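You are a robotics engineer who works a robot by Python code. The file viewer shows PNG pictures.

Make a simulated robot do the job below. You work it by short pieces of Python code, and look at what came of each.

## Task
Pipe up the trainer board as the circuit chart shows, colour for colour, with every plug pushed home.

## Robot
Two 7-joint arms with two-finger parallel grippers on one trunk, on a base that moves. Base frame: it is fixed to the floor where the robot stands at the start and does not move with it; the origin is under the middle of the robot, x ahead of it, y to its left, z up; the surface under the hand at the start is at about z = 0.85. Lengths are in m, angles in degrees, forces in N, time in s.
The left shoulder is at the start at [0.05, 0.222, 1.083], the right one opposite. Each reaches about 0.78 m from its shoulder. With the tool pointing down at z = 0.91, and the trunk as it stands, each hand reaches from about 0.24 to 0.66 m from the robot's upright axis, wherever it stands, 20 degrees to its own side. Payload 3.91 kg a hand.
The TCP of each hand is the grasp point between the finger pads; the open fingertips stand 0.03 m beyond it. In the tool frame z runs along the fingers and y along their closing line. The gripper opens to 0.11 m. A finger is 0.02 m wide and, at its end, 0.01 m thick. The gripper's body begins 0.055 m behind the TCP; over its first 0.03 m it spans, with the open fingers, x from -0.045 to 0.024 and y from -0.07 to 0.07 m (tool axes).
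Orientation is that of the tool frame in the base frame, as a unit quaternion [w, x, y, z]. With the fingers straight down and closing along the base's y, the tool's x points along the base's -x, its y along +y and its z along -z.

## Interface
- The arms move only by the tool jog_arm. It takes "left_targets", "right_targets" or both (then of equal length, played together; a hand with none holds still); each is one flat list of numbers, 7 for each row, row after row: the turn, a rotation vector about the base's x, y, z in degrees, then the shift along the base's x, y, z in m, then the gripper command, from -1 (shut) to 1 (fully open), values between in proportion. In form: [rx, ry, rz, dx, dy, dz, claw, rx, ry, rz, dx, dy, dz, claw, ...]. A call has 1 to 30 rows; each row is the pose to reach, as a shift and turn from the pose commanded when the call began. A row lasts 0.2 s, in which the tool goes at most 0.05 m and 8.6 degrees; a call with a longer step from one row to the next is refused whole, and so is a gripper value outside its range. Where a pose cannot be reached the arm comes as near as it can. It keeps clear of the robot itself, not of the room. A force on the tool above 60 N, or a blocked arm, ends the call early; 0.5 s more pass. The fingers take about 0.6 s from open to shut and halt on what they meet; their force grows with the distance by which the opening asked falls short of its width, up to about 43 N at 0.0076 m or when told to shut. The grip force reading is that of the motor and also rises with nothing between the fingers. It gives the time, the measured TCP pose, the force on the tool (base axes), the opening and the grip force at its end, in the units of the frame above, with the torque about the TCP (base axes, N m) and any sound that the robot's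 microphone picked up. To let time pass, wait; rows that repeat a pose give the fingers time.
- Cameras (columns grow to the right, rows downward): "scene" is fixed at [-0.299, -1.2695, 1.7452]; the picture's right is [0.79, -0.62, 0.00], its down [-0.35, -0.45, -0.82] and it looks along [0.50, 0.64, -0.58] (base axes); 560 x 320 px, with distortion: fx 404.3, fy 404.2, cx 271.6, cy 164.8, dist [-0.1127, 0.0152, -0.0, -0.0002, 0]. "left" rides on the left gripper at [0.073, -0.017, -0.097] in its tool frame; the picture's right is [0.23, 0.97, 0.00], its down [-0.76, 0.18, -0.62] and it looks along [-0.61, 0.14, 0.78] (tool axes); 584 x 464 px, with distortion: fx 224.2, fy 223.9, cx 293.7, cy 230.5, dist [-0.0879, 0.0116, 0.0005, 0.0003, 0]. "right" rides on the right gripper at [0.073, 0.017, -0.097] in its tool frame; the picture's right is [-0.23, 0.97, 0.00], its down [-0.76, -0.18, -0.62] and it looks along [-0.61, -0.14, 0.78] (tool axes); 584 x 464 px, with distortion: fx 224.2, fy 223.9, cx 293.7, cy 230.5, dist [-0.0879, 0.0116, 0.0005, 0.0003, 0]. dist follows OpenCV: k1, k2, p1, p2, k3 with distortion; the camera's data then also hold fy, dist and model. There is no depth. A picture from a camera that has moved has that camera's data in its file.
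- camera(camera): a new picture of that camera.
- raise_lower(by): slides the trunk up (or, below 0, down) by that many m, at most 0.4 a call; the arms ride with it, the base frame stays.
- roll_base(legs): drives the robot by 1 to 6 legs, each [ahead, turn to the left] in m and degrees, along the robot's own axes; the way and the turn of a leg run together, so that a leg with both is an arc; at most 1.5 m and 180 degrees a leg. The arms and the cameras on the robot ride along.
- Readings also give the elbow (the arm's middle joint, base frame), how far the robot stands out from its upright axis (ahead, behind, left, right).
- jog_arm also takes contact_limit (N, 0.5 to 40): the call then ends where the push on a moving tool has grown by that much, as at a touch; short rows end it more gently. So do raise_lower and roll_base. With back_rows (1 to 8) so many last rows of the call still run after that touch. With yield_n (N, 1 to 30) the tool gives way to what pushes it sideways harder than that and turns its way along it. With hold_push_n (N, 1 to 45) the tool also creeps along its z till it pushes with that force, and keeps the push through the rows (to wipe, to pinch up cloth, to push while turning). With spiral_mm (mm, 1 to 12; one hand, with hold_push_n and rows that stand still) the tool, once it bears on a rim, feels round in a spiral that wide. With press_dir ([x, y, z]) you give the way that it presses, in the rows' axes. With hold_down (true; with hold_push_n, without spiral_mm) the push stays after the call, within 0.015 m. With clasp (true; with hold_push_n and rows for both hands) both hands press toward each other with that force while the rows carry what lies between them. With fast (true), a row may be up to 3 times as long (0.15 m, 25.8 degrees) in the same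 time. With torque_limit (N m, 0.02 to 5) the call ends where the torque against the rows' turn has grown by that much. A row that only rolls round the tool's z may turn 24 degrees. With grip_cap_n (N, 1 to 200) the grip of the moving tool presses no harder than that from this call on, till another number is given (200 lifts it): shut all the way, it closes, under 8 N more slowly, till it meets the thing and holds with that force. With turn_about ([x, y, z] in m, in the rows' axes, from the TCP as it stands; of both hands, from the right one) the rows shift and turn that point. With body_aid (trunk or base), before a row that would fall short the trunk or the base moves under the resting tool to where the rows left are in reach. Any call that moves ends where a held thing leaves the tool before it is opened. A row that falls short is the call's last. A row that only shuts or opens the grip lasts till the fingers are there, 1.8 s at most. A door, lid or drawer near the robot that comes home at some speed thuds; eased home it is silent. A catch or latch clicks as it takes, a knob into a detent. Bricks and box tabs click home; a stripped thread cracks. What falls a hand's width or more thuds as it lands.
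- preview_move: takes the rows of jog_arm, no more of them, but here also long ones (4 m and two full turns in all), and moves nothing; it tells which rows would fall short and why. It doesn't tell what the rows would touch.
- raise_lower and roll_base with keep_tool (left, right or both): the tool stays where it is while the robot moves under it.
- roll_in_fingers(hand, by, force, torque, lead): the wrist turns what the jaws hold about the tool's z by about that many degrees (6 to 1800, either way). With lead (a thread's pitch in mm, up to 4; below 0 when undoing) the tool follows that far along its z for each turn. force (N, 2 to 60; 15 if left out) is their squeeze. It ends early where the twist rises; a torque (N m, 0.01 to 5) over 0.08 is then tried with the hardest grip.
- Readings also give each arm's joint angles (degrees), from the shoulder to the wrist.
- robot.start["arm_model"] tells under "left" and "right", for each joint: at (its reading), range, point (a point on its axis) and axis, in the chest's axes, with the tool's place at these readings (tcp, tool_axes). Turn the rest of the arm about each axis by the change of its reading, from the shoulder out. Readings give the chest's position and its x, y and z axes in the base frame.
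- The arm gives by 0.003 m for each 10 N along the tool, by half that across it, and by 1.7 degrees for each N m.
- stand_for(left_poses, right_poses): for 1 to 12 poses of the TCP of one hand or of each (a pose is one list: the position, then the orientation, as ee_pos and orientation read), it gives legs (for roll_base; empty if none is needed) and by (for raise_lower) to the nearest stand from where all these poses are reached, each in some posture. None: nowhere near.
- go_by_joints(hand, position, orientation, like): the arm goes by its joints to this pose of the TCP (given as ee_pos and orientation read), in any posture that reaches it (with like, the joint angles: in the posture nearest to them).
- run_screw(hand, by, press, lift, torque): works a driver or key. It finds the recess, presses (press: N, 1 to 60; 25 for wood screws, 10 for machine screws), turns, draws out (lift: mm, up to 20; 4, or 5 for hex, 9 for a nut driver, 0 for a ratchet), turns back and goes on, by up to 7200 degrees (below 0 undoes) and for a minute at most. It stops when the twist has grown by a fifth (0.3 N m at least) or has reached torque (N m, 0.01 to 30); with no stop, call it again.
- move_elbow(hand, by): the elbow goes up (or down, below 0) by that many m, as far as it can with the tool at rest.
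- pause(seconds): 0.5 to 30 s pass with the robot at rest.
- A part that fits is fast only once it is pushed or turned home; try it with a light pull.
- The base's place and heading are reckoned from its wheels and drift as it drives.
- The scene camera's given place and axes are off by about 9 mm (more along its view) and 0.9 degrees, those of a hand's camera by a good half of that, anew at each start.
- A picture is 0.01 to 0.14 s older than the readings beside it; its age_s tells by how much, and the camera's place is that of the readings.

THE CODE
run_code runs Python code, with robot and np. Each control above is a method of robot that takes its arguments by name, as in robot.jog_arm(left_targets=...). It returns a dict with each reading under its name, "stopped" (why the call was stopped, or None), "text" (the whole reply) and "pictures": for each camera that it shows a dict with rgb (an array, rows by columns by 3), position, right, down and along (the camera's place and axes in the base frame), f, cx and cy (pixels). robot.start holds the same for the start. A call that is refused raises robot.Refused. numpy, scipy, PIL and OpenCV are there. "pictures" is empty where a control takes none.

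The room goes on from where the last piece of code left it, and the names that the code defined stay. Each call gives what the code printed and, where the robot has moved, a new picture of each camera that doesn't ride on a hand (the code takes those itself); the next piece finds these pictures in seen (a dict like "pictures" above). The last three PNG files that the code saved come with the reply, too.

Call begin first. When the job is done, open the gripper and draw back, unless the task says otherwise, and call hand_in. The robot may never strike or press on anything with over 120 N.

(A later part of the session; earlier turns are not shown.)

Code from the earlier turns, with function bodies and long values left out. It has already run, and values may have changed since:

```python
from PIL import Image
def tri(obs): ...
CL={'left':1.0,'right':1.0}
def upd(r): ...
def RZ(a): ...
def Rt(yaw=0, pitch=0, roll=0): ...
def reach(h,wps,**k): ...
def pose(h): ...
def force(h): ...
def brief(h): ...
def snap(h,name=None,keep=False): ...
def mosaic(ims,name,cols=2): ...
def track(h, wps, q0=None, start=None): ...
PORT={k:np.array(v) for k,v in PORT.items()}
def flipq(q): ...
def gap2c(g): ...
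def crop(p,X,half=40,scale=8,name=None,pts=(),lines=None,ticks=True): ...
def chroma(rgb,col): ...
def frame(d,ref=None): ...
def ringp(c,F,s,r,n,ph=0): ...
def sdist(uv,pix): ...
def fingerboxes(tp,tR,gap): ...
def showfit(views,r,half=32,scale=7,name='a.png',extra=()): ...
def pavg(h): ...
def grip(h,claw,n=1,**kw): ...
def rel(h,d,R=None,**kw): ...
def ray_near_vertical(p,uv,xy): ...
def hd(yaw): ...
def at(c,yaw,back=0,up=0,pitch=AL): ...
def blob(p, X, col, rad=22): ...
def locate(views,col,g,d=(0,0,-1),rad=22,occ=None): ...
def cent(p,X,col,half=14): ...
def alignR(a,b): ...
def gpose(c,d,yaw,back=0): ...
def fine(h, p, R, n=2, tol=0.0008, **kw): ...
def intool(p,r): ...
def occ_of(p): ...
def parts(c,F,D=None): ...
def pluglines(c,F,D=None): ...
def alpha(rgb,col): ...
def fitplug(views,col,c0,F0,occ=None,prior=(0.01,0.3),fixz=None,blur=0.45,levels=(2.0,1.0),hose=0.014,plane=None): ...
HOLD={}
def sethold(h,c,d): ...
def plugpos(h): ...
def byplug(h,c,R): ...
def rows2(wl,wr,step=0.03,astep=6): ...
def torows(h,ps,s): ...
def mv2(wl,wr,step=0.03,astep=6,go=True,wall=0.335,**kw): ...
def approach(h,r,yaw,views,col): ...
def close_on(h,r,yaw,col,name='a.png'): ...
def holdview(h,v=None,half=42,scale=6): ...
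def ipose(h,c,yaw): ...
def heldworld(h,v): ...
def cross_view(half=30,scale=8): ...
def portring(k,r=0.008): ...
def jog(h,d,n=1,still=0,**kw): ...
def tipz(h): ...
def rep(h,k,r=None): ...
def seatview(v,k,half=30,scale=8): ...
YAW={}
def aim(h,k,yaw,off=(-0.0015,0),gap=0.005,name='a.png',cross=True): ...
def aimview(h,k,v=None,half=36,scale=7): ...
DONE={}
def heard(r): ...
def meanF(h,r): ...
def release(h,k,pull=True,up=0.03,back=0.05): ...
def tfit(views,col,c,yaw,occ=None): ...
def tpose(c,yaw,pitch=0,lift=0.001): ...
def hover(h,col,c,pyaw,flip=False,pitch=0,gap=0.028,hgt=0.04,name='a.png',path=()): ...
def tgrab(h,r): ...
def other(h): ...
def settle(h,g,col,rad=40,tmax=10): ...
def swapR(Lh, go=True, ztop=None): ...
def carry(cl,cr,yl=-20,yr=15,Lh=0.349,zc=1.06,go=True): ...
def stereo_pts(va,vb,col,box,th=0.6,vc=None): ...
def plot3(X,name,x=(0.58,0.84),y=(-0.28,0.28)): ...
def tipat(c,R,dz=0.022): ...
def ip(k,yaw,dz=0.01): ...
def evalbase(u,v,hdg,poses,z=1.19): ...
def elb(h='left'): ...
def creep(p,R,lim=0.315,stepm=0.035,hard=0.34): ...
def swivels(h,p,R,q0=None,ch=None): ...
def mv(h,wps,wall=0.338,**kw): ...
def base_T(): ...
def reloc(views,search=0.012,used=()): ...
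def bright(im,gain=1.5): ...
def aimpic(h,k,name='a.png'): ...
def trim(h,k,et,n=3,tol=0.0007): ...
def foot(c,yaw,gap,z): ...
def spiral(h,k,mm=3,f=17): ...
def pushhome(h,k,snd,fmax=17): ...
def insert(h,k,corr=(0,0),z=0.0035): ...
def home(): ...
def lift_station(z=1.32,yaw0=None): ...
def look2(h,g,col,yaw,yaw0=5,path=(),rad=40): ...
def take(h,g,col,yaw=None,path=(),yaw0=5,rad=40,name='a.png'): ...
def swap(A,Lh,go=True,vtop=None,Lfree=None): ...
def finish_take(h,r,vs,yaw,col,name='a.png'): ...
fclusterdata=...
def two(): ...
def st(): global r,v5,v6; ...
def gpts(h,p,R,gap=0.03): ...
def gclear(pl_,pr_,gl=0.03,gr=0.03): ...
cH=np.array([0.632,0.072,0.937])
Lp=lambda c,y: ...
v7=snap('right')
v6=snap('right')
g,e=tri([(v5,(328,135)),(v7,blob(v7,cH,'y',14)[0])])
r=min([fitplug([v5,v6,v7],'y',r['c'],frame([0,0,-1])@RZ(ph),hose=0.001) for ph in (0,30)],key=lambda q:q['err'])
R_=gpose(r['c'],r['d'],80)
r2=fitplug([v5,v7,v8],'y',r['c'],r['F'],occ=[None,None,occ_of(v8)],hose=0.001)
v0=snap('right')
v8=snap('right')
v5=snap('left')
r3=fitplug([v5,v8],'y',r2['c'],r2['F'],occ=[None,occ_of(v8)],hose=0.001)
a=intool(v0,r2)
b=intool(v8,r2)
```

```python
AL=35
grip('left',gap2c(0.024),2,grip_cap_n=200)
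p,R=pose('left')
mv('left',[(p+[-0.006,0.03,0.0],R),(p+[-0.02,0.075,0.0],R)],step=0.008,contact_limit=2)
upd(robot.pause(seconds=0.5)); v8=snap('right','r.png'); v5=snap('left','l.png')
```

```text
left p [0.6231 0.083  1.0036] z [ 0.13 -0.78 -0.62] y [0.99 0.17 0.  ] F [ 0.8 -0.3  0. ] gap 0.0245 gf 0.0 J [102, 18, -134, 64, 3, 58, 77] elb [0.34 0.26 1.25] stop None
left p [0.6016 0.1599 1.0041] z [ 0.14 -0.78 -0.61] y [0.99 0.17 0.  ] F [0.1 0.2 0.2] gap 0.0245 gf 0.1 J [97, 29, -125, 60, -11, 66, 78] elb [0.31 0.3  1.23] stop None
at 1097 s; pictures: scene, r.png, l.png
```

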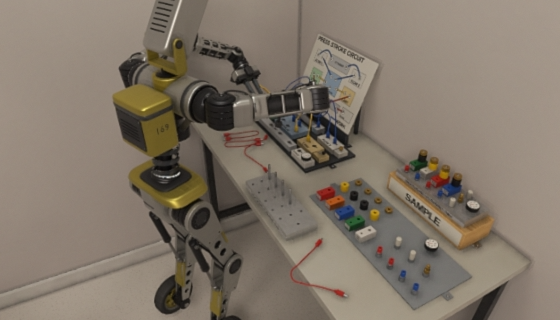

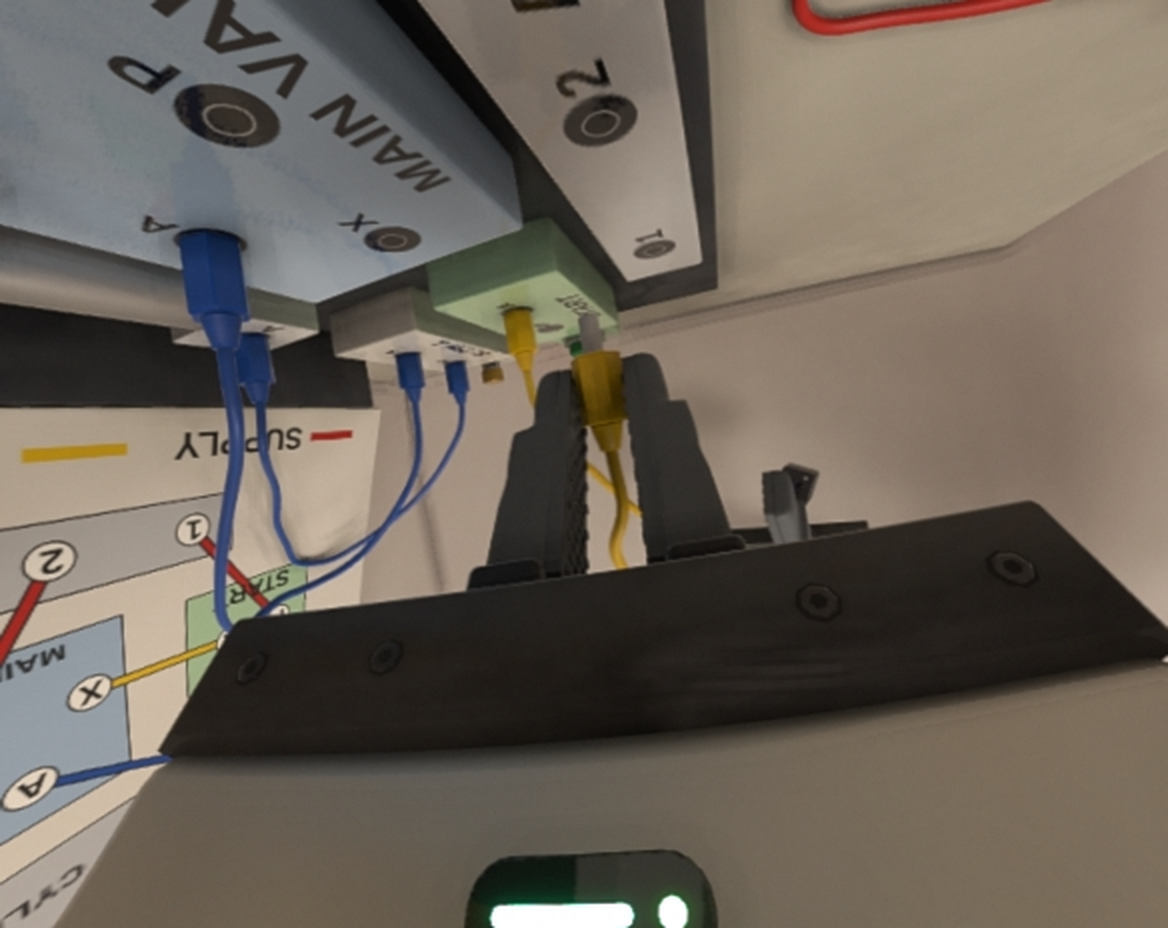

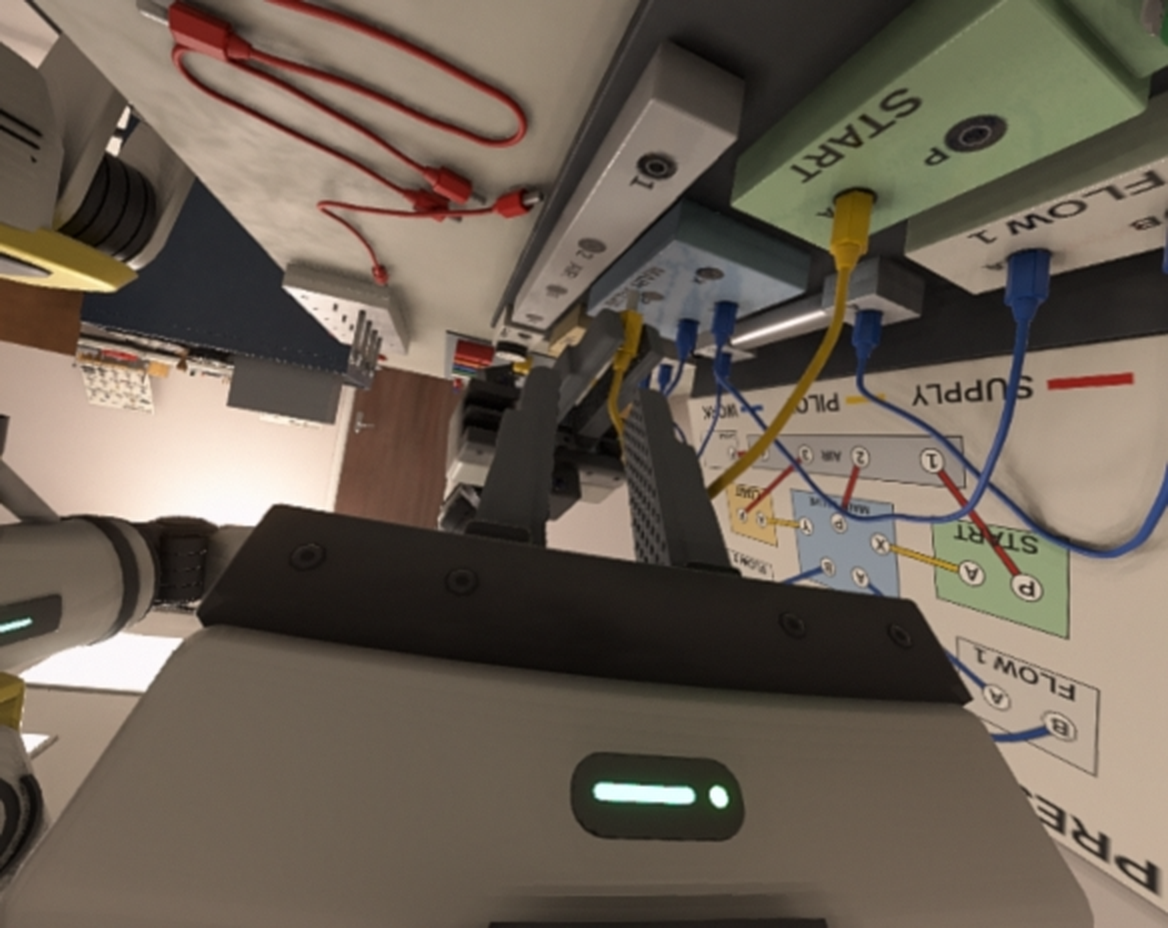

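```python
p,R=pose('left'); mv('left',(p+[0.012,0.02,0.0],Rt(-74,48)),step=0.01,contact_limit=2)
h='right'
w=[ipose(h,[0.65,0.065,0.94],50),ipose(h,[0.675,0.058,0.935],25),ipose(h,[0.692,0.056,0.93],20)]
print(gclear(pose('left'),w[-1]),gclear(pose('left'),w[0]))
mv(h,w,step=0.012,astep=5,contact_limit=3)
aim(h,'MX',20,off=(0,0)); aimpic(h,'MX'); _=snap('left','l.png')
```

```text
left p [0.6144 0.1795 1.0035] z [ 0.21 -0.72 -0.67] y [0.96 0.27 0.  ] F [ 0.3  0.2 -0.6] gap 0.0245 gf 0.0 J [98, 29, -127, 59, -12, 63, 82] elb [0.31 0.3  1.24] stop None
0.04493786252537353 0.0738738453456413
right p [0.6753 0.052  0.9462] z [ 0.77  0.28 -0.57] y [-0.34  0.94  0.  ] F [-0.1  0.2 -0.1] gap 0.0131 gf 43.6 J [63, 15, -85, 90, 9, -77, 84] elb [ 0.54 -0.29  1.08] stop None
fine err [-0.3  0.9  0.2] deg 0.37
tip-port mm [-0.1  0.8  5.2] F [-0.  -0.5 -0.5] gap 0.0131 | None | []
at 1103 s; pictures: scene, a.png, l.png
```

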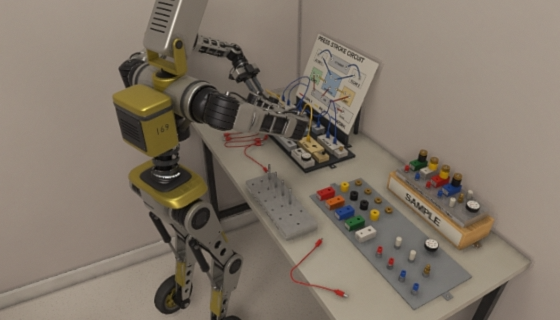

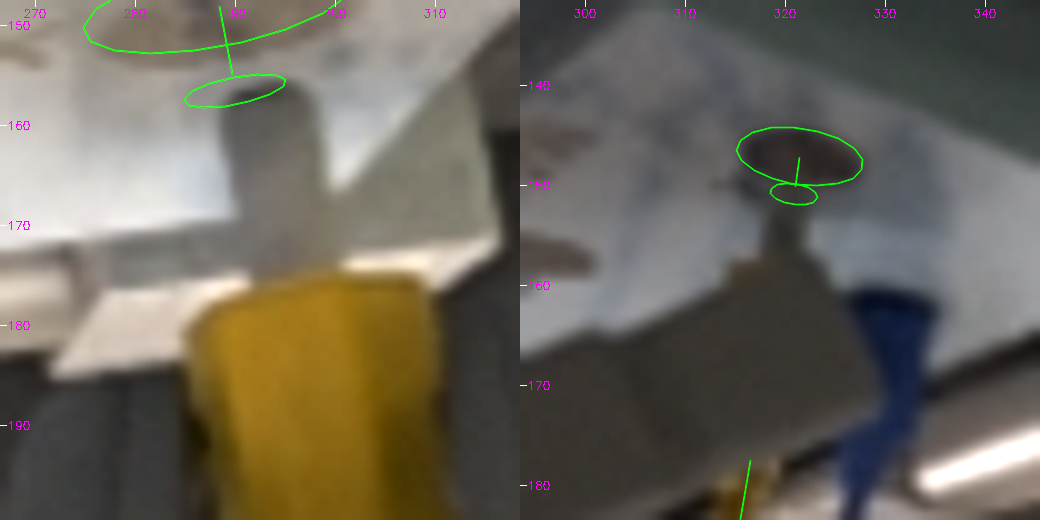

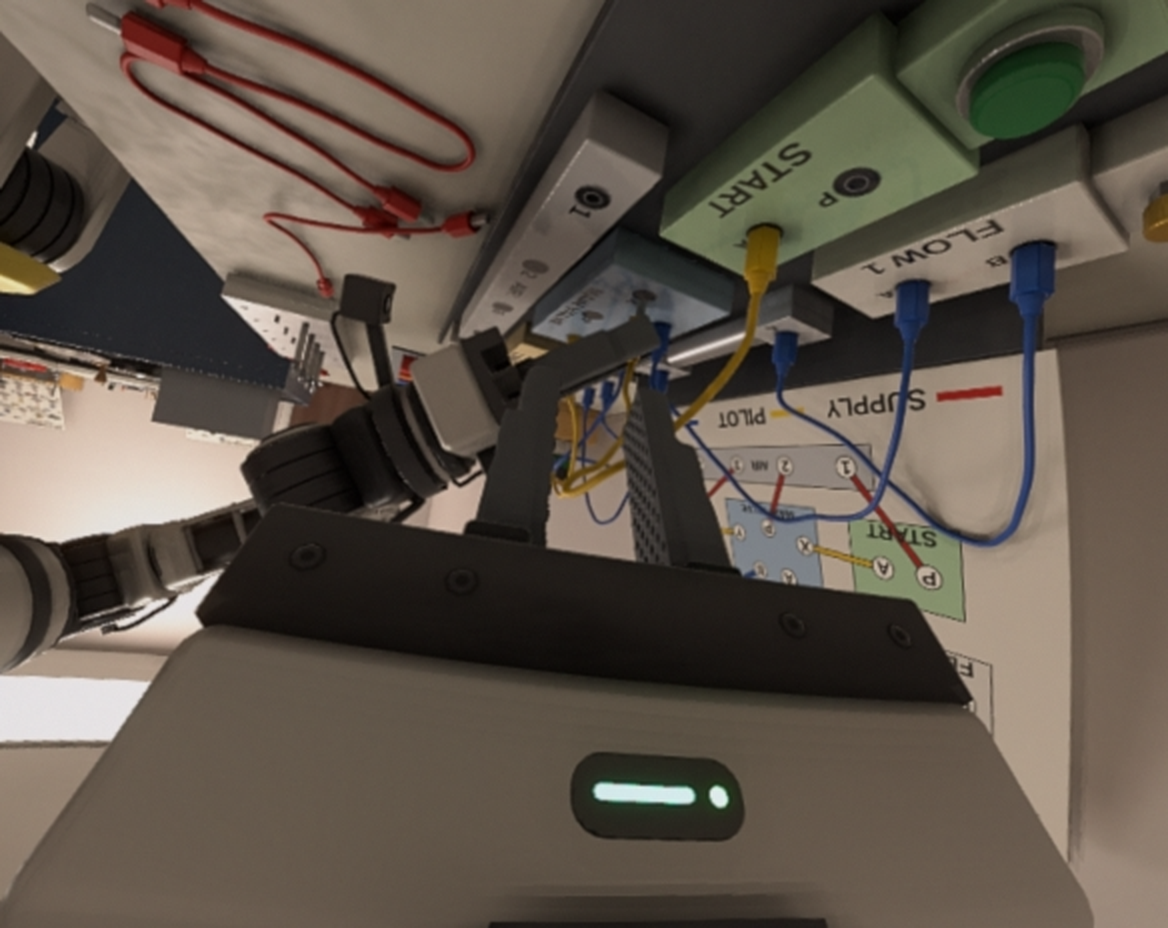

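```python
ok=insert('right','MX',corr=(0.0006,-0.0016))
aimpic('right','MX')
```

```text
trim e [ 0.7 -0.1  3.4] target [ 1.  -0.5  3.5]
first [-0.3 -0.6 -3.4] free
['the right tool went since the first touch: [-0.0008, 0.0001, -0.0067]', 'heard: snap', 'stopped in row 3 (right hand): it sank and bears again, or is held from two sides; the commanded pose is now the measured one']
tip-port mm [  1.1  -0.7 -11.7] F [-2.2 -1.4  2.8] gap 0.0131 | stopped in row 3 (right hand): it sank and bears again, or is held from two sides; the commanded pose is now the measured one | ['heard: snap']
MX ok ['heard: snap'] e [  1.3  -0.4 -11.4] F [-3.  -4.4 19. ] -11.3:7 -11.1:13 -11.8:15 -11.4:19
at 1113 s; pictures: scene, a.png
```

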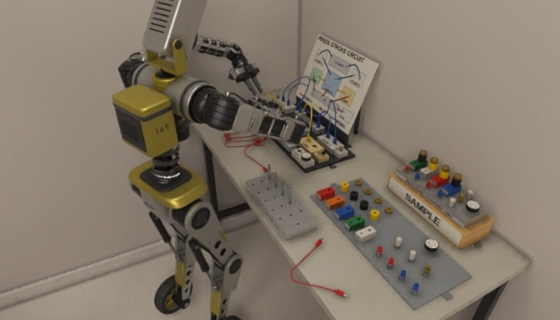

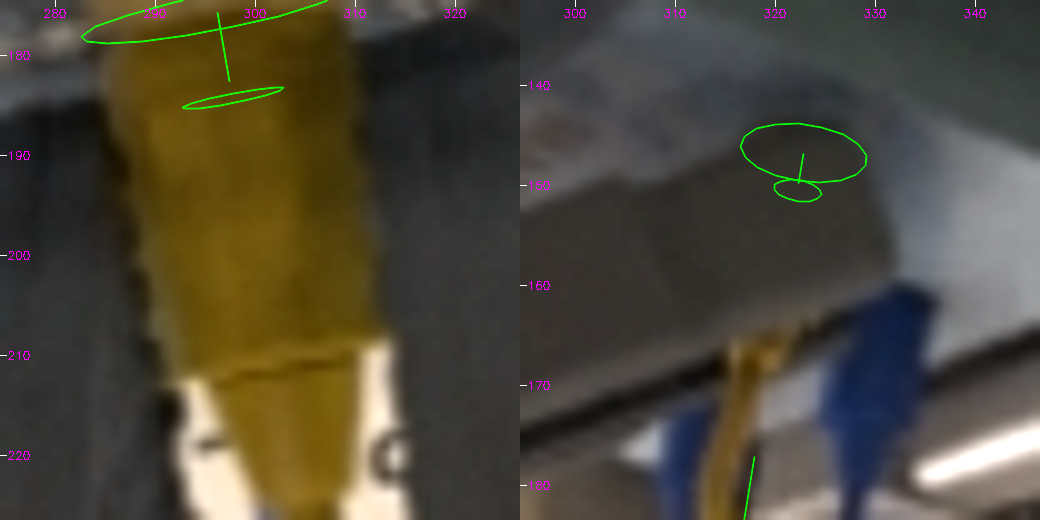

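```python
def release(h,k,pull=True,up=0.03,back=0.05):
    yaw=YAW[h]; z0=(tipz(h)-PORT[k])[2]
    for i in range(10):
        F=force(h)
        if F[2]<(-1.5 if pull else 1.2): break
        jog(h,[0,0,float(np.clip((F[2]+2)*0.0004,0.0012,0.005))],2,1)
    z1=(tipz(h)-PORT[k])[2]; Fp=force(h)[2]
    if pull: jog(h,[0,0,-0.004],2,1)
    print('pull %.1f N: depth %.1f -> %.1f; F now'%(Fp,z0*1000,z1*1000),np.round(force(h),1))
    CL[h]=gap2c(0.026); jog(h,[0,0,0],2); HOLD.pop(h); DONE[k]=z1
    jog(h,-0.014*hd(yaw)+[0,0,min(0.010,up)],2)
    r=jog(h,-(back-0.014)*hd(yaw)+[0,0,max(0,up-0.008)],5,1,contact_limit=2.5)
    if r['stopped']: print(r['stopped'])
    return seatview(snap(h),k)
im=release('right','MX',up=0.012,back=0.035)
Image.fromarray(im).save('a.png'); v8=snap('right','r.png'); v5=snap('left','l.png')
```

```text
pull -4.6 N: depth -11.4 -> -10.9; F now [-1.8 -1.2  1.3]
at 1119 s; pictures: scene, a.png, r.png, l.png
```

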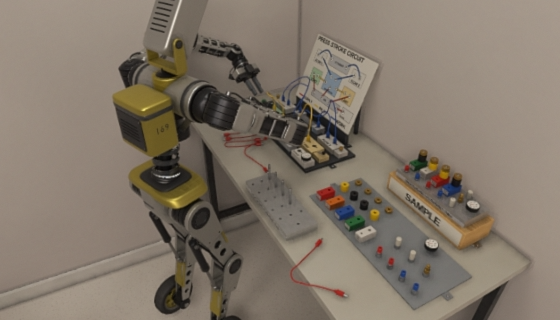

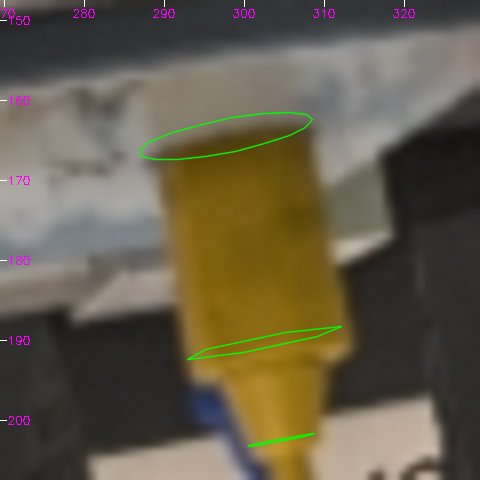

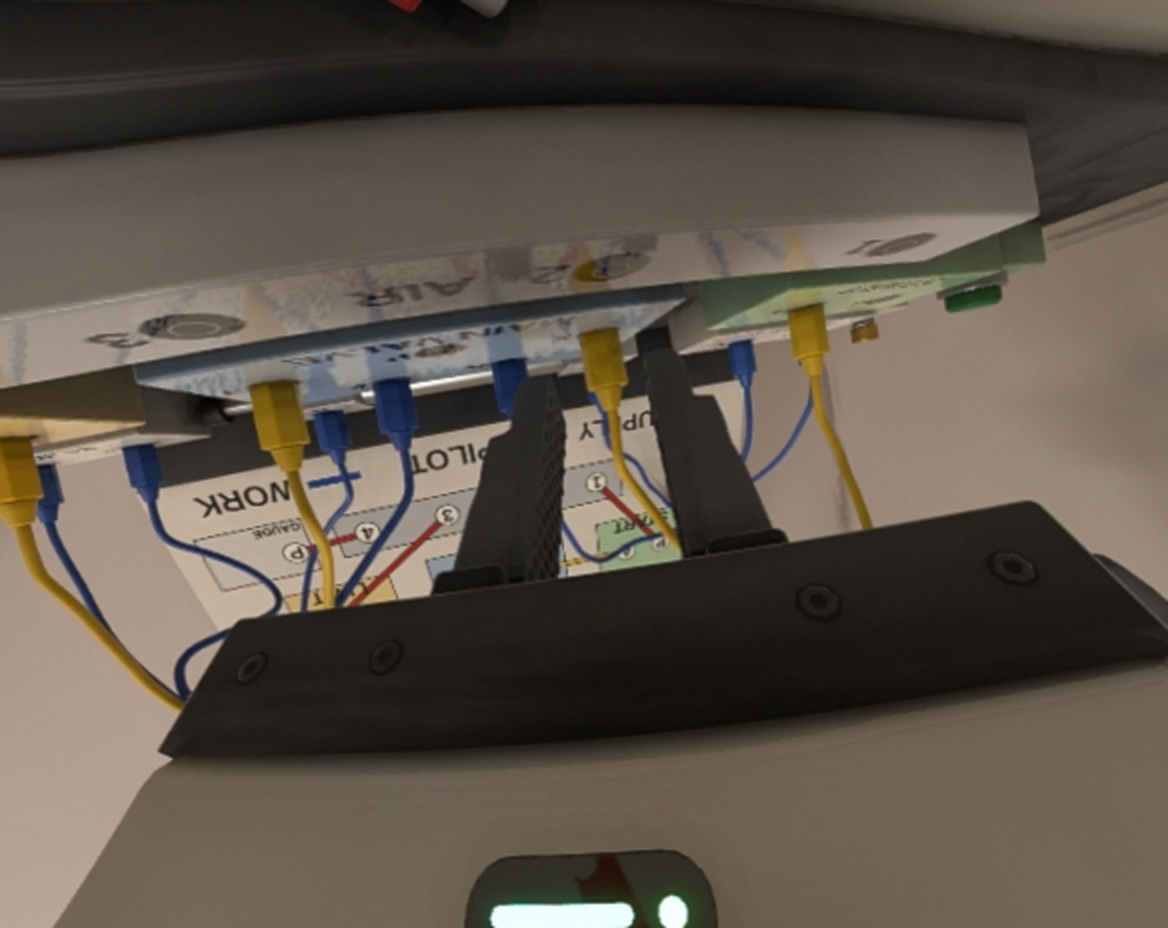

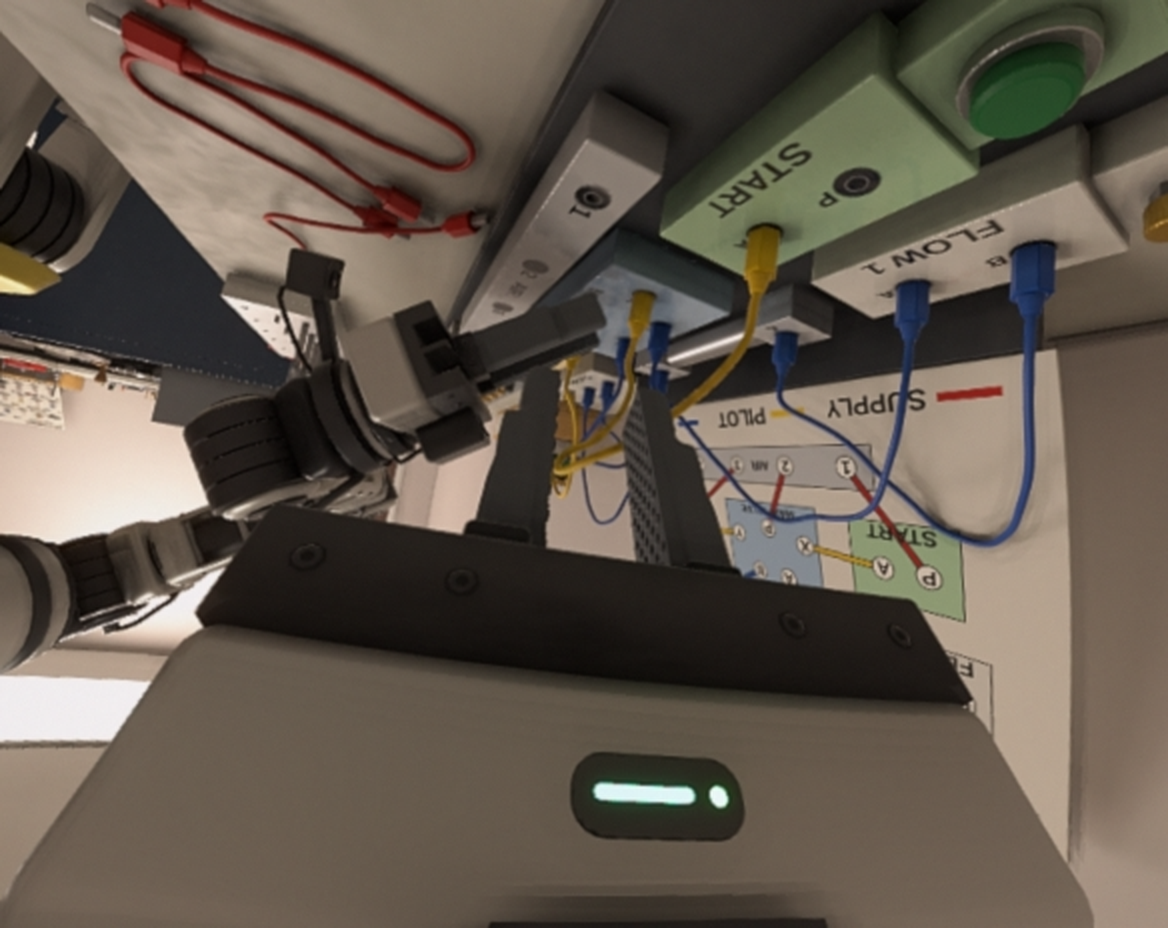

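```python
p,R=pose('left'); mv('left',[(p+[0.0,0.015,0.04],Rt(-70,45))],step=0.012,contact_limit=2)
p,R=pose('right')
mv('right',[(p-0.045*hd(20)+[0,0,0.012],Rt(20,52)),([0.565,0.02,0.97],Rt(20,42)),([0.575,0.02,1.04],Rt(20,30))],step=0.012,astep=4,contact_limit=2.5)
upd(robot.pause(seconds=0.6)); v8=snap('right','r.png'); v5=snap('left','l.png')
X=stereo_pts(v8,v5,'y',[(0.58,0.76),(0.03,0.18),(0.92,1.05)],th=0.5)
for z in np.arange(0.92,1.05,0.01):
    s=X[(abs(X[:,2]-z)<0.002)]
    if len(s):
        lab=fclusterdata(s,0.005,'distance') if len(s)>1 else np.array([1])
        print('%.3f'%z,[(np.round(s[lab==l].mean(0)[:2],3).tolist(),int((lab==l).sum())) for l in set(lab)])
```

```text
left p [0.6124 0.195  1.042 ] z [ 0.25 -0.67 -0.7 ] y [0.94 0.34 0.  ] F [-0.   0.1  0.3] gap 0.0245 gf 0.1 J [104, 32, -127, 63, -16, 62, 90] elb [0.29 0.31 1.26] stop None
right p [0.5743 0.0205 1.0411] z [ 0.47  0.17 -0.87] y [-0.34  0.94 -0.  ] F [-0.3  0.4 -0.1] gap 0.0263 gf 0.1 J [68, 13, -67, 106, 42, -108, 76] elb [ 0.55 -0.28  1.1 ] stop None
0.920 [([0.727, 0.075], 2), ([0.69, 0.15], 1)]
0.930 [([0.651, 0.121], 13), ([0.719, 0.075], 3)]
0.940 [([0.65, 0.122], 18), ([0.687, 0.151], 3), ([0.648, 0.046], 11), ([0.709, 0.077], 3)]
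0.950 [([0.7, 0.077], 6), ([0.65, 0.122], 1)]
0.960 [([0.627, 0.102], 2), ([0.689, 0.076], 5)]
0.970 [([0.633, 0.041], 2), ([0.673, 0.069], 2)]
0.990 [([0.589, 0.03], 2)]
1.000 [([0.583, 0.073], 8), ([0.642, 0.103], 2), ([0.638, 0.123], 2)]
at 1129 s; pictures: scene, r.png, l.png
```

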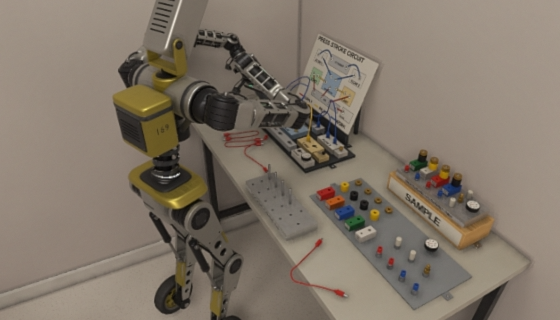

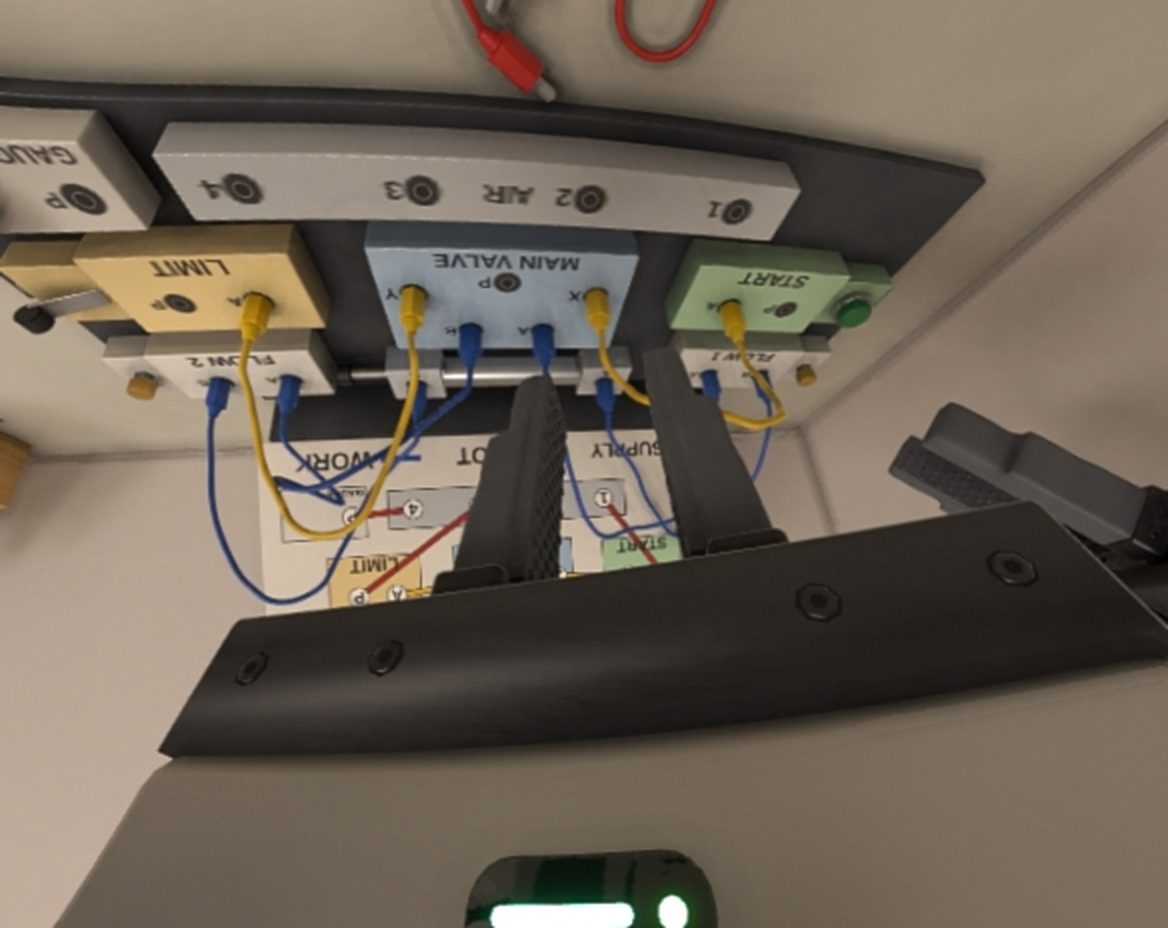

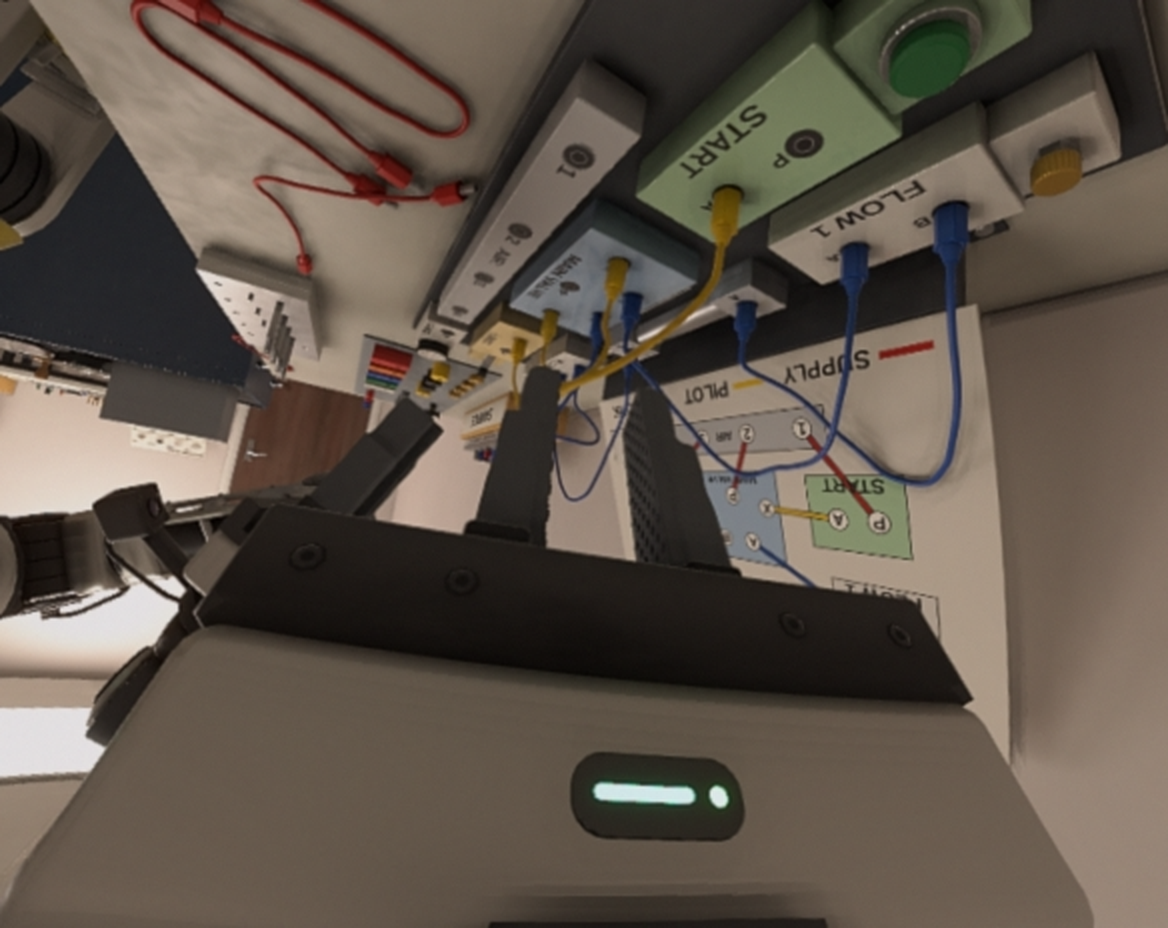

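```python
print([j['range'] for j in robot.start['arm_model']['left']['joints']] if 'joints' in robot.start['arm_model']['left'] else robot.start['arm_model']['left'].keys())
for w in ([([0.60,0.20,1.10],Rt(-55,48)),([0.59,0.21,1.13],Rt(-30,45)),([0.59,0.21,1.13],Rt(-20,25))],
          [([0.60,0.20,1.10],Rt(-55,58)),([0.59,0.21,1.13],Rt(-20,62)),([0.59,0.21,1.13],Rt(-10,25))],
          [([0.60,0.20,1.10],Rt(-55,30)),([0.59,0.21,1.13],Rt(-20,25))]):
    tr=track('left',w); print([np.round(x[0]).astype(int).tolist() for x in tr[::2]+tr[-1:]],max(x[1][3:,1].max() for x in tr),reach('left',w)[0])
```

```text
dict_keys(['at', 'range', 'point', 'axis', 'slides', 'tcp', 'tool_axes'])
[[109, 35, -128, 69, -16, 57, 96], [117, 40, -131, 80, -17, 49, 106], [127, 41, -138, 89, -19, 37, 120], [137, 38, -148, 96, -21, 27, 135], [142, 24, -156, 92, -20, 34, 148], [142, 18, -158, 89, -19, 40, 153]] 0.335977897634251 True
[[107, 37, -126, 69, -14, 57, 93], [111, 45, -125, 80, -11, 47, 98], [119, 50, -130, 93, -13, 29, 109], [129, 49, -141, 104, -14, 11, 121], [140, 39, -154, 107, -9, 5, 131], [146, 24, -162, 102, -3, 14, 139], [147, 12, -167, 95, 0, 27, 147], [146, 7, -169, 91, 0, 35, 151]] 0.3523601613263265 False
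[[112, 32, -131, 69, -19, 58, 100], [125, 29, -139, 77, -24, 54, 117], [132, 28, -146, 83, -24, 47, 133], [138, 23, -152, 87, -24, 42, 148], [141, 20, -156, 89, -23, 41, 156]] 0.3192744050357114 True
at 1129 s; pictures: scene
```

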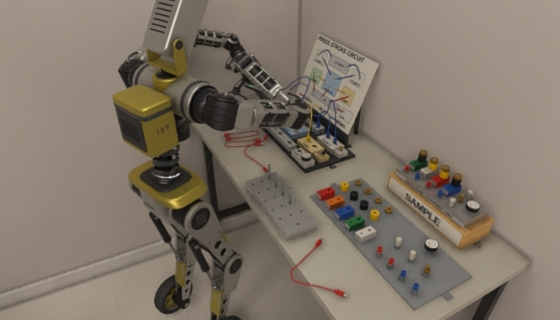

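```python
mv('right',[([0.56,-0.08,1.08],Rt(20,28)),([0.57,-0.2,1.09],Rt(20,22))],step=0.025,contact_limit=4)
for w in ([([0.60,0.17,1.08],Rt(-55,56)),([0.60,0.12,1.08],Rt(-20,64)),([0.59,0.11,1.08],Rt(12,58)),([0.59,0.12,1.09],Rt(10,35)),([0.59,0.12,1.09],Rt(-10,22))],
          [([0.59,0.16,1.06],Rt(-55,56)),([0.59,0.10,1.05],Rt(-25,66)),([0.58,0.09,1.05],Rt(8,66)),([0.58,0.10,1.06],Rt(10,40)),([0.58,0.11,1.07],Rt(-10,22))],
          [([0.59,0.16,1.06],Rt(-55,62)),([0.59,0.10,1.05],Rt(-25,75)),([0.58,0.09,1.05],Rt(8,72)),([0.58,0.10,1.06],Rt(10,40)),([0.58,0.11,1.07],Rt(-10,22))]):
    tr=track('left',w); print([np.round(x[0]).astype(int).tolist() for x in tr[::3]+tr[-1:]],max(x[1][3:,1].max() for x in tr),reach('left',w)[0])
```

```text
right p [ 0.5732 -0.1996  1.0886] z [ 0.35  0.13 -0.93] y [-0.34  0.94  0.  ] F [0.3 0.6 0.1] gap 0.0263 gf 0.0 J [81, 60, -66, 135, 76, -98, 73] elb [ 0.52 -0.5   1.19] stop None
[[106, 36, -126, 71, -15, 55, 94], [112, 45, -128, 92, -13, 29, 104], [119, 41, -136, 110, -9, -7, 116], [126, 29, -142, 119, 9, -35, 122], [130, 16, -141, 120, 33, -51, 127], [141, 9, -148, 112, 72, -27, 99], [137, 16, -142, 103, 110, -33, 47], [130, 20, -135, 97, 118, -43, 26]] 0.3416696727871022 True
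[[106, 36, -126, 72, -15, 53, 93], [109, 45, -127, 95, -13, 26, 101], [109, 45, -129, 111, -10, -7, 107], [109, 38, -130, 121, 0, -40, 111], [107, 27, -126, 124, 13, -68, 116], [117, 26, -124, 118, 48, -55, 99], [122, 26, -125, 108, 82, -47, 63], [120, 27, -122, 100, 101, -51, 36]] 0.3461550749085399 True
[[105, 37, -125, 72, -14, 53, 92], [102, 49, -120, 95, -8, 26, 92], [88, 52, -108, 111, -5, -7, 89], [81, 47, -102, 121, -5, -41, 91], [78, 36, -99, 124, -1, -74, 93], [87, 36, -94, 120, 32, -73, 83], [92, 34, -91, 111, 60, -73, 65], [95, 33, -89, 100, 82, -75, 37], [95, 33, -89, 100, 82, -75, 37]] 0.3599889113215341 True
at 1139 s; pictures: scene
```

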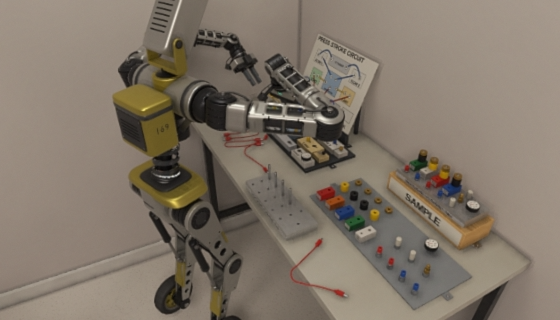

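```python
w=[([0.60,0.12,1.07],Rt(-58,60)),([0.605,0.04,1.065],Rt(-32,74)),([0.605,0.02,1.065],Rt(0,72)),([0.60,0.04,1.07],Rt(2,42)),([0.585,0.08,1.07],Rt(-12,22))]
tr=track('left',w); print([np.round(x[0]).astype(int).tolist() for x in tr[::3]+tr[-1:]],max(x[1][3:,1].max() for x in tr),reach('left',w)[0])
mv('left',w,claw=-1,step=0.025,astep=6,wall=0.336)
v5=snap('left','l.png')
```

```text
[[106, 36, -125, 73, -14, 53, 93], [104, 42, -121, 96, -9, 22, 97], [90, 41, -109, 112, -8, -18, 96], [91, 32, -109, 119, 0, -50, 98], [93, 25, -106, 118, 15, -68, 97], [100, 24, -103, 113, 46, -65, 84], [104, 27, -102, 106, 73, -62, 58], [105, 28, -101, 99, 88, -66, 39]] 0.34053944524865015 True
Traceback (most recent call last):
  File "code185", line 3, in <module>
    mv('left',w,claw=-1,step=0.025,astep=6,wall=0.336)
    ~~^^^^^^^^^^^^^^^^^^^^^^^^^^^^^^^^^^^^^^^^^^^^^^^^
  File "code74", line 4, in mv
    def mv(h,wps,wall=0.338,**kw): return _mvg(h,wps,wall=wall,**kw)
                                          ~~~~^^^^^^^^^^^^^^^^^^^^^^
  File "code14", line 24, in mv
    if m>wall and m>T(ST['left_elbow'])[1]+0.005: raise Short('wall %.3f'%m)
                                                  ^^^^^^^^^^^^^^^^^^^^^^^^^^
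Short: wall 0.341
at 1139 s; pictures: scene
```

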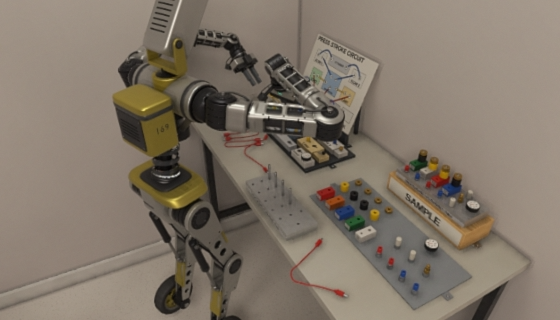

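```python
w=[([0.62,0.11,1.075],Rt(-60,58)),([0.635,0.02,1.075],Rt(-34,73)),([0.635,0.0,1.075],Rt(-2,71)),([0.62,0.03,1.08],Rt(0,42)),([0.585,0.08,1.07],Rt(-12,22))]
tr=track('left',w); print([np.round(x[0]).astype(int).tolist() for x in tr[::3]+tr[-1:]],max(x[1][3:,1].max() for x in tr),reach('left',w)[0])
mv('left',w,claw=-1,step=0.025,astep=6,wall=0.336)
v5=snap('left','l.png')
```

```text
[[105, 34, -125, 70, -14, 54, 93], [105, 37, -121, 90, -9, 26, 99], [95, 34, -111, 105, -7, -14, 100], [98, 25, -114, 112, 4, -45, 103], [101, 18, -111, 111, 23, -61, 100], [111, 19, -111, 105, 63, -55, 78], [113, 25, -112, 101, 88, -56, 48], [112, 26, -111, 99, 94, -59, 39]] 0.322493301564369 True
left p [0.5858 0.076  1.072 ] z [ 0.36 -0.08 -0.93] y [ 0.21  0.98 -0.  ] F [-0.2 -0.3  0. ] gap 0.0002 gf 29.8 J [113, 26, -111, 99, 96, -59, 38] elb [0.31 0.28 1.31] stop None
at 1144 s; pictures: scene, l.png
```

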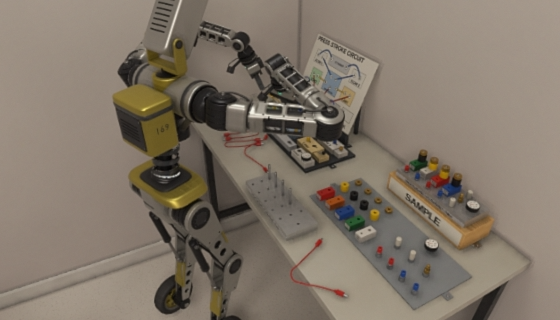

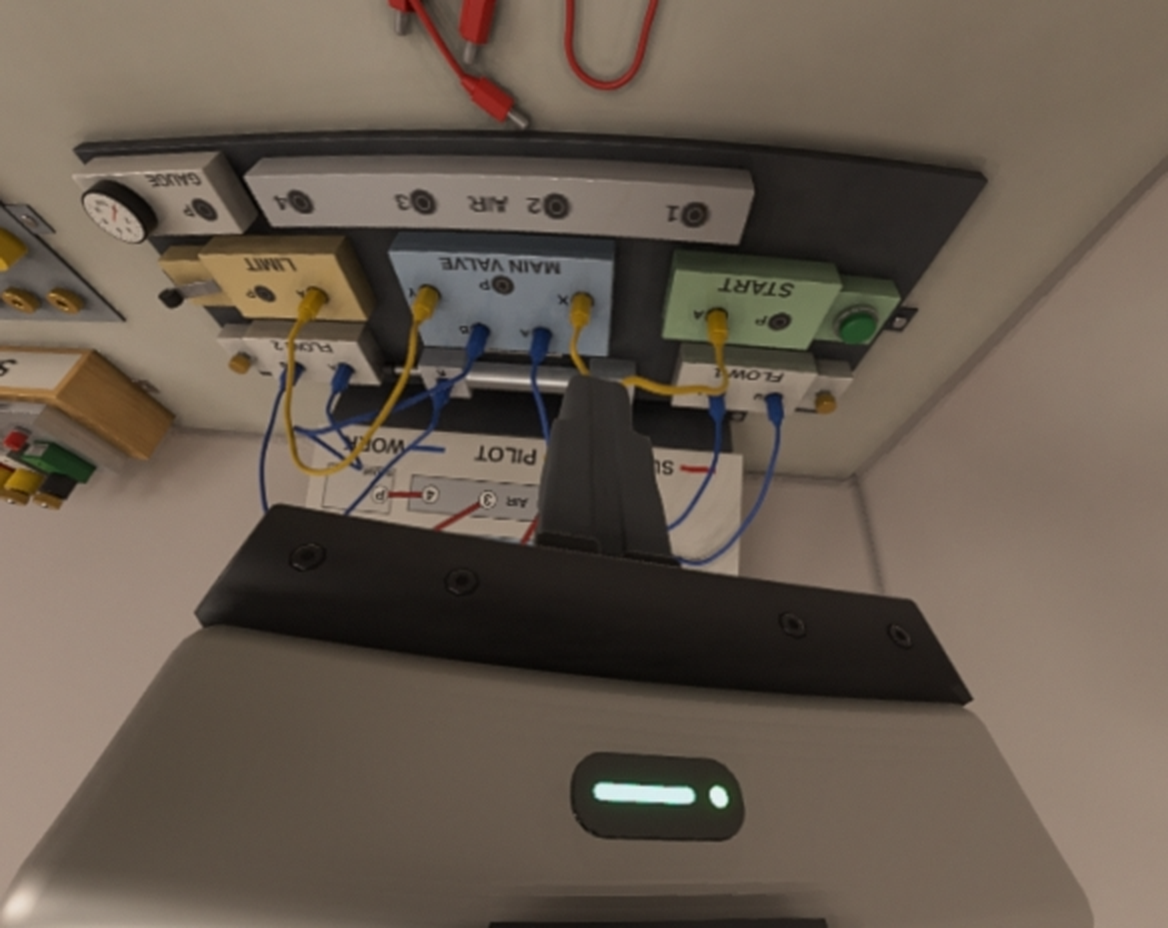

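```python
Rp=Rt(-5,18); tp=lambda u,z:tipat([u,0.108,z],Rp,0.03)
mv('left',[tp(0.595,1.02),tp(0.60,0.975)],step=0.015,contact_limit=3,quiet=True)
mv('left',[tp(0.67,0.985),tp(0.715,0.985),tp(0.745,0.985)],step=0.01,contact_limit=2)
upd(robot.pause(seconds=1.0)); a=snap('left'); b=snap('right')
mv('left',[tp(0.70,0.99),tp(0.62,1.0),([0.59,0.11,1.07],Rt(-12,22))],step=0.012,contact_limit=2)
upd(robot.pause(seconds=1.0)); v5=snap('left','l.png'); v6=snap('right')
mosaic([crop(b,[0.7,0.1,0.96],70,4),crop(v6,[0.7,0.1,0.96],70,4)],'a.png')
```

```text
left p [0.7195 0.1075 1.0142] z [ 0.31 -0.02 -0.95] y [0.09 1.   0.  ] F [-0.8 -0.1 -0.5] gap 0.0002 gf 30.1 J [96, 3, -109, 47, 102, -64, 16] elb [0.38 0.19 1.23] stop stopped in row 16 (left hand): the force on the tool changed by as much as was asked; the commanded pose now lies on the row's line, as far along as the tool got
left p [0.5894 0.111  1.0703] z [ 0.36 -0.08 -0.93] y [ 0.21  0.98 -0.01] F [ 0.3 -0.   0.6] gap 0.0002 gf 29.6 J [111, 30, -110, 97, 96, -60, 32] elb [0.29 0.29 1.3 ] stop None
at 1163 s; pictures: scene, l.png, a.png
```

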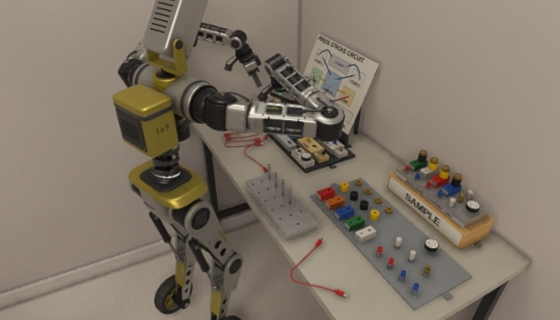

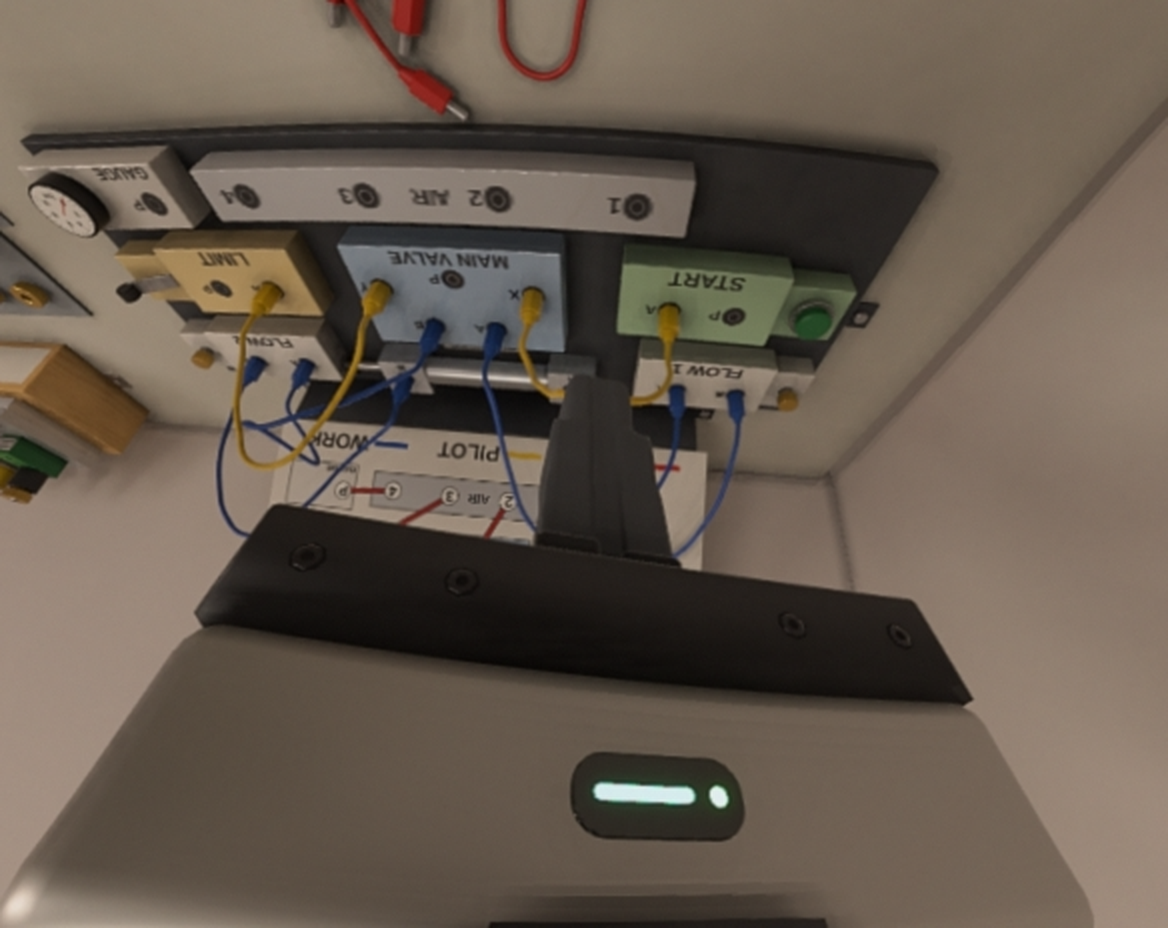

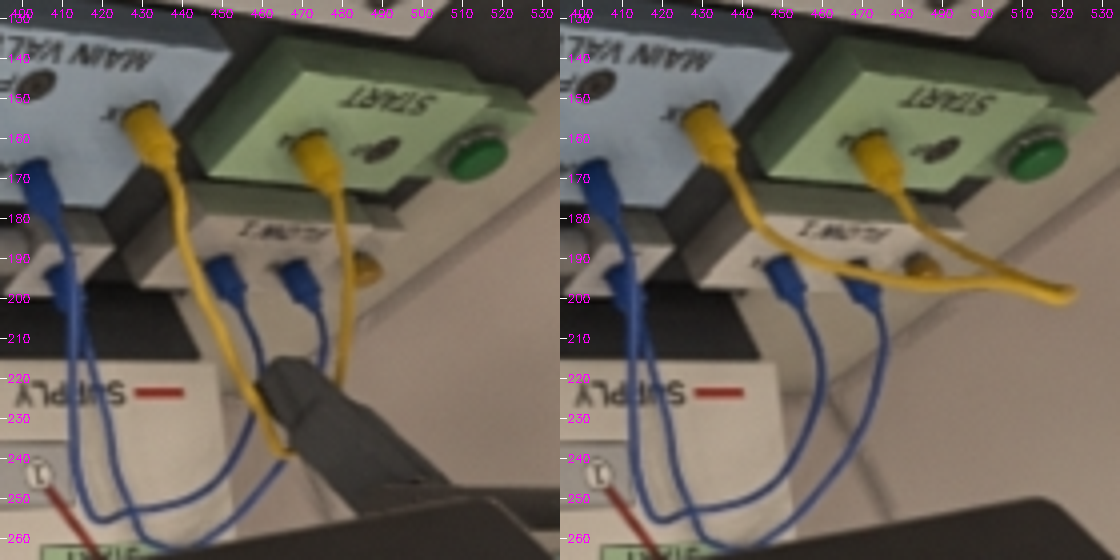

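```python
CL['left']=gap2c(0.03)
home()
upd(robot.pause(seconds=0.5)); vl=snap('left','l.png'); vr=snap('right','r.png'); reloc([vl,vr]); print(base_T())
```

```text
rows 4 left elbow v 0.290
left p [0.6203 0.0799 1.1197] z [ 0.42 -0.07 -0.9 ] y [0.18 0.98 0.  ] F [ 1.  -0.2  0.9] gap 0.0299 gf 0.1 J [114, 23, -107, 91, 98, -62, 35] elb [0.31 0.27 1.32] stop None
right p [ 0.6284 -0.1211  1.1197] z [ 0.38  0.18 -0.91] y [-0.42  0.91  0.  ] F [-0.3 -0.6  0.9] gap 0.0263 gf 0.0 J [85, 44, -68, 116, 72, -99, 64] elb [ 0.56 -0.43  1.2 ] stop None
None (array([ 0.12656698, -0.14612433]), 0.0)
rows 6 left elbow v 0.301
left p [0.6004 0.0305 1.0784] z [ 0.35 -0.24 -0.91] y [0.57 0.82 0.  ] F [0.5 0.1 0.7] gap 0.0299 gf 0.0 J [115, 52, -113, 112, 93, -59, 24] elb [0.36 0.3  1.28] stop None
right p [ 0.5998 -0.2991  1.0807] z [ 0.26 -0.   -0.97] y [-0.  1. -0.] F [-0.6 -0.5  0.2] gap 0.0263 gf 0.1 J [82, 40, -70, 106, 75, -100, 62] elb [ 0.42 -0.54  1.18] stop None
n 13 of 13 shift mm [-0.5 -1.8] turn -0.13 rms 0.44
(array([ 0.12646859, -0.14614221]), 0.0)
at 1168 s; pictures: scene, l.png, r.png
```

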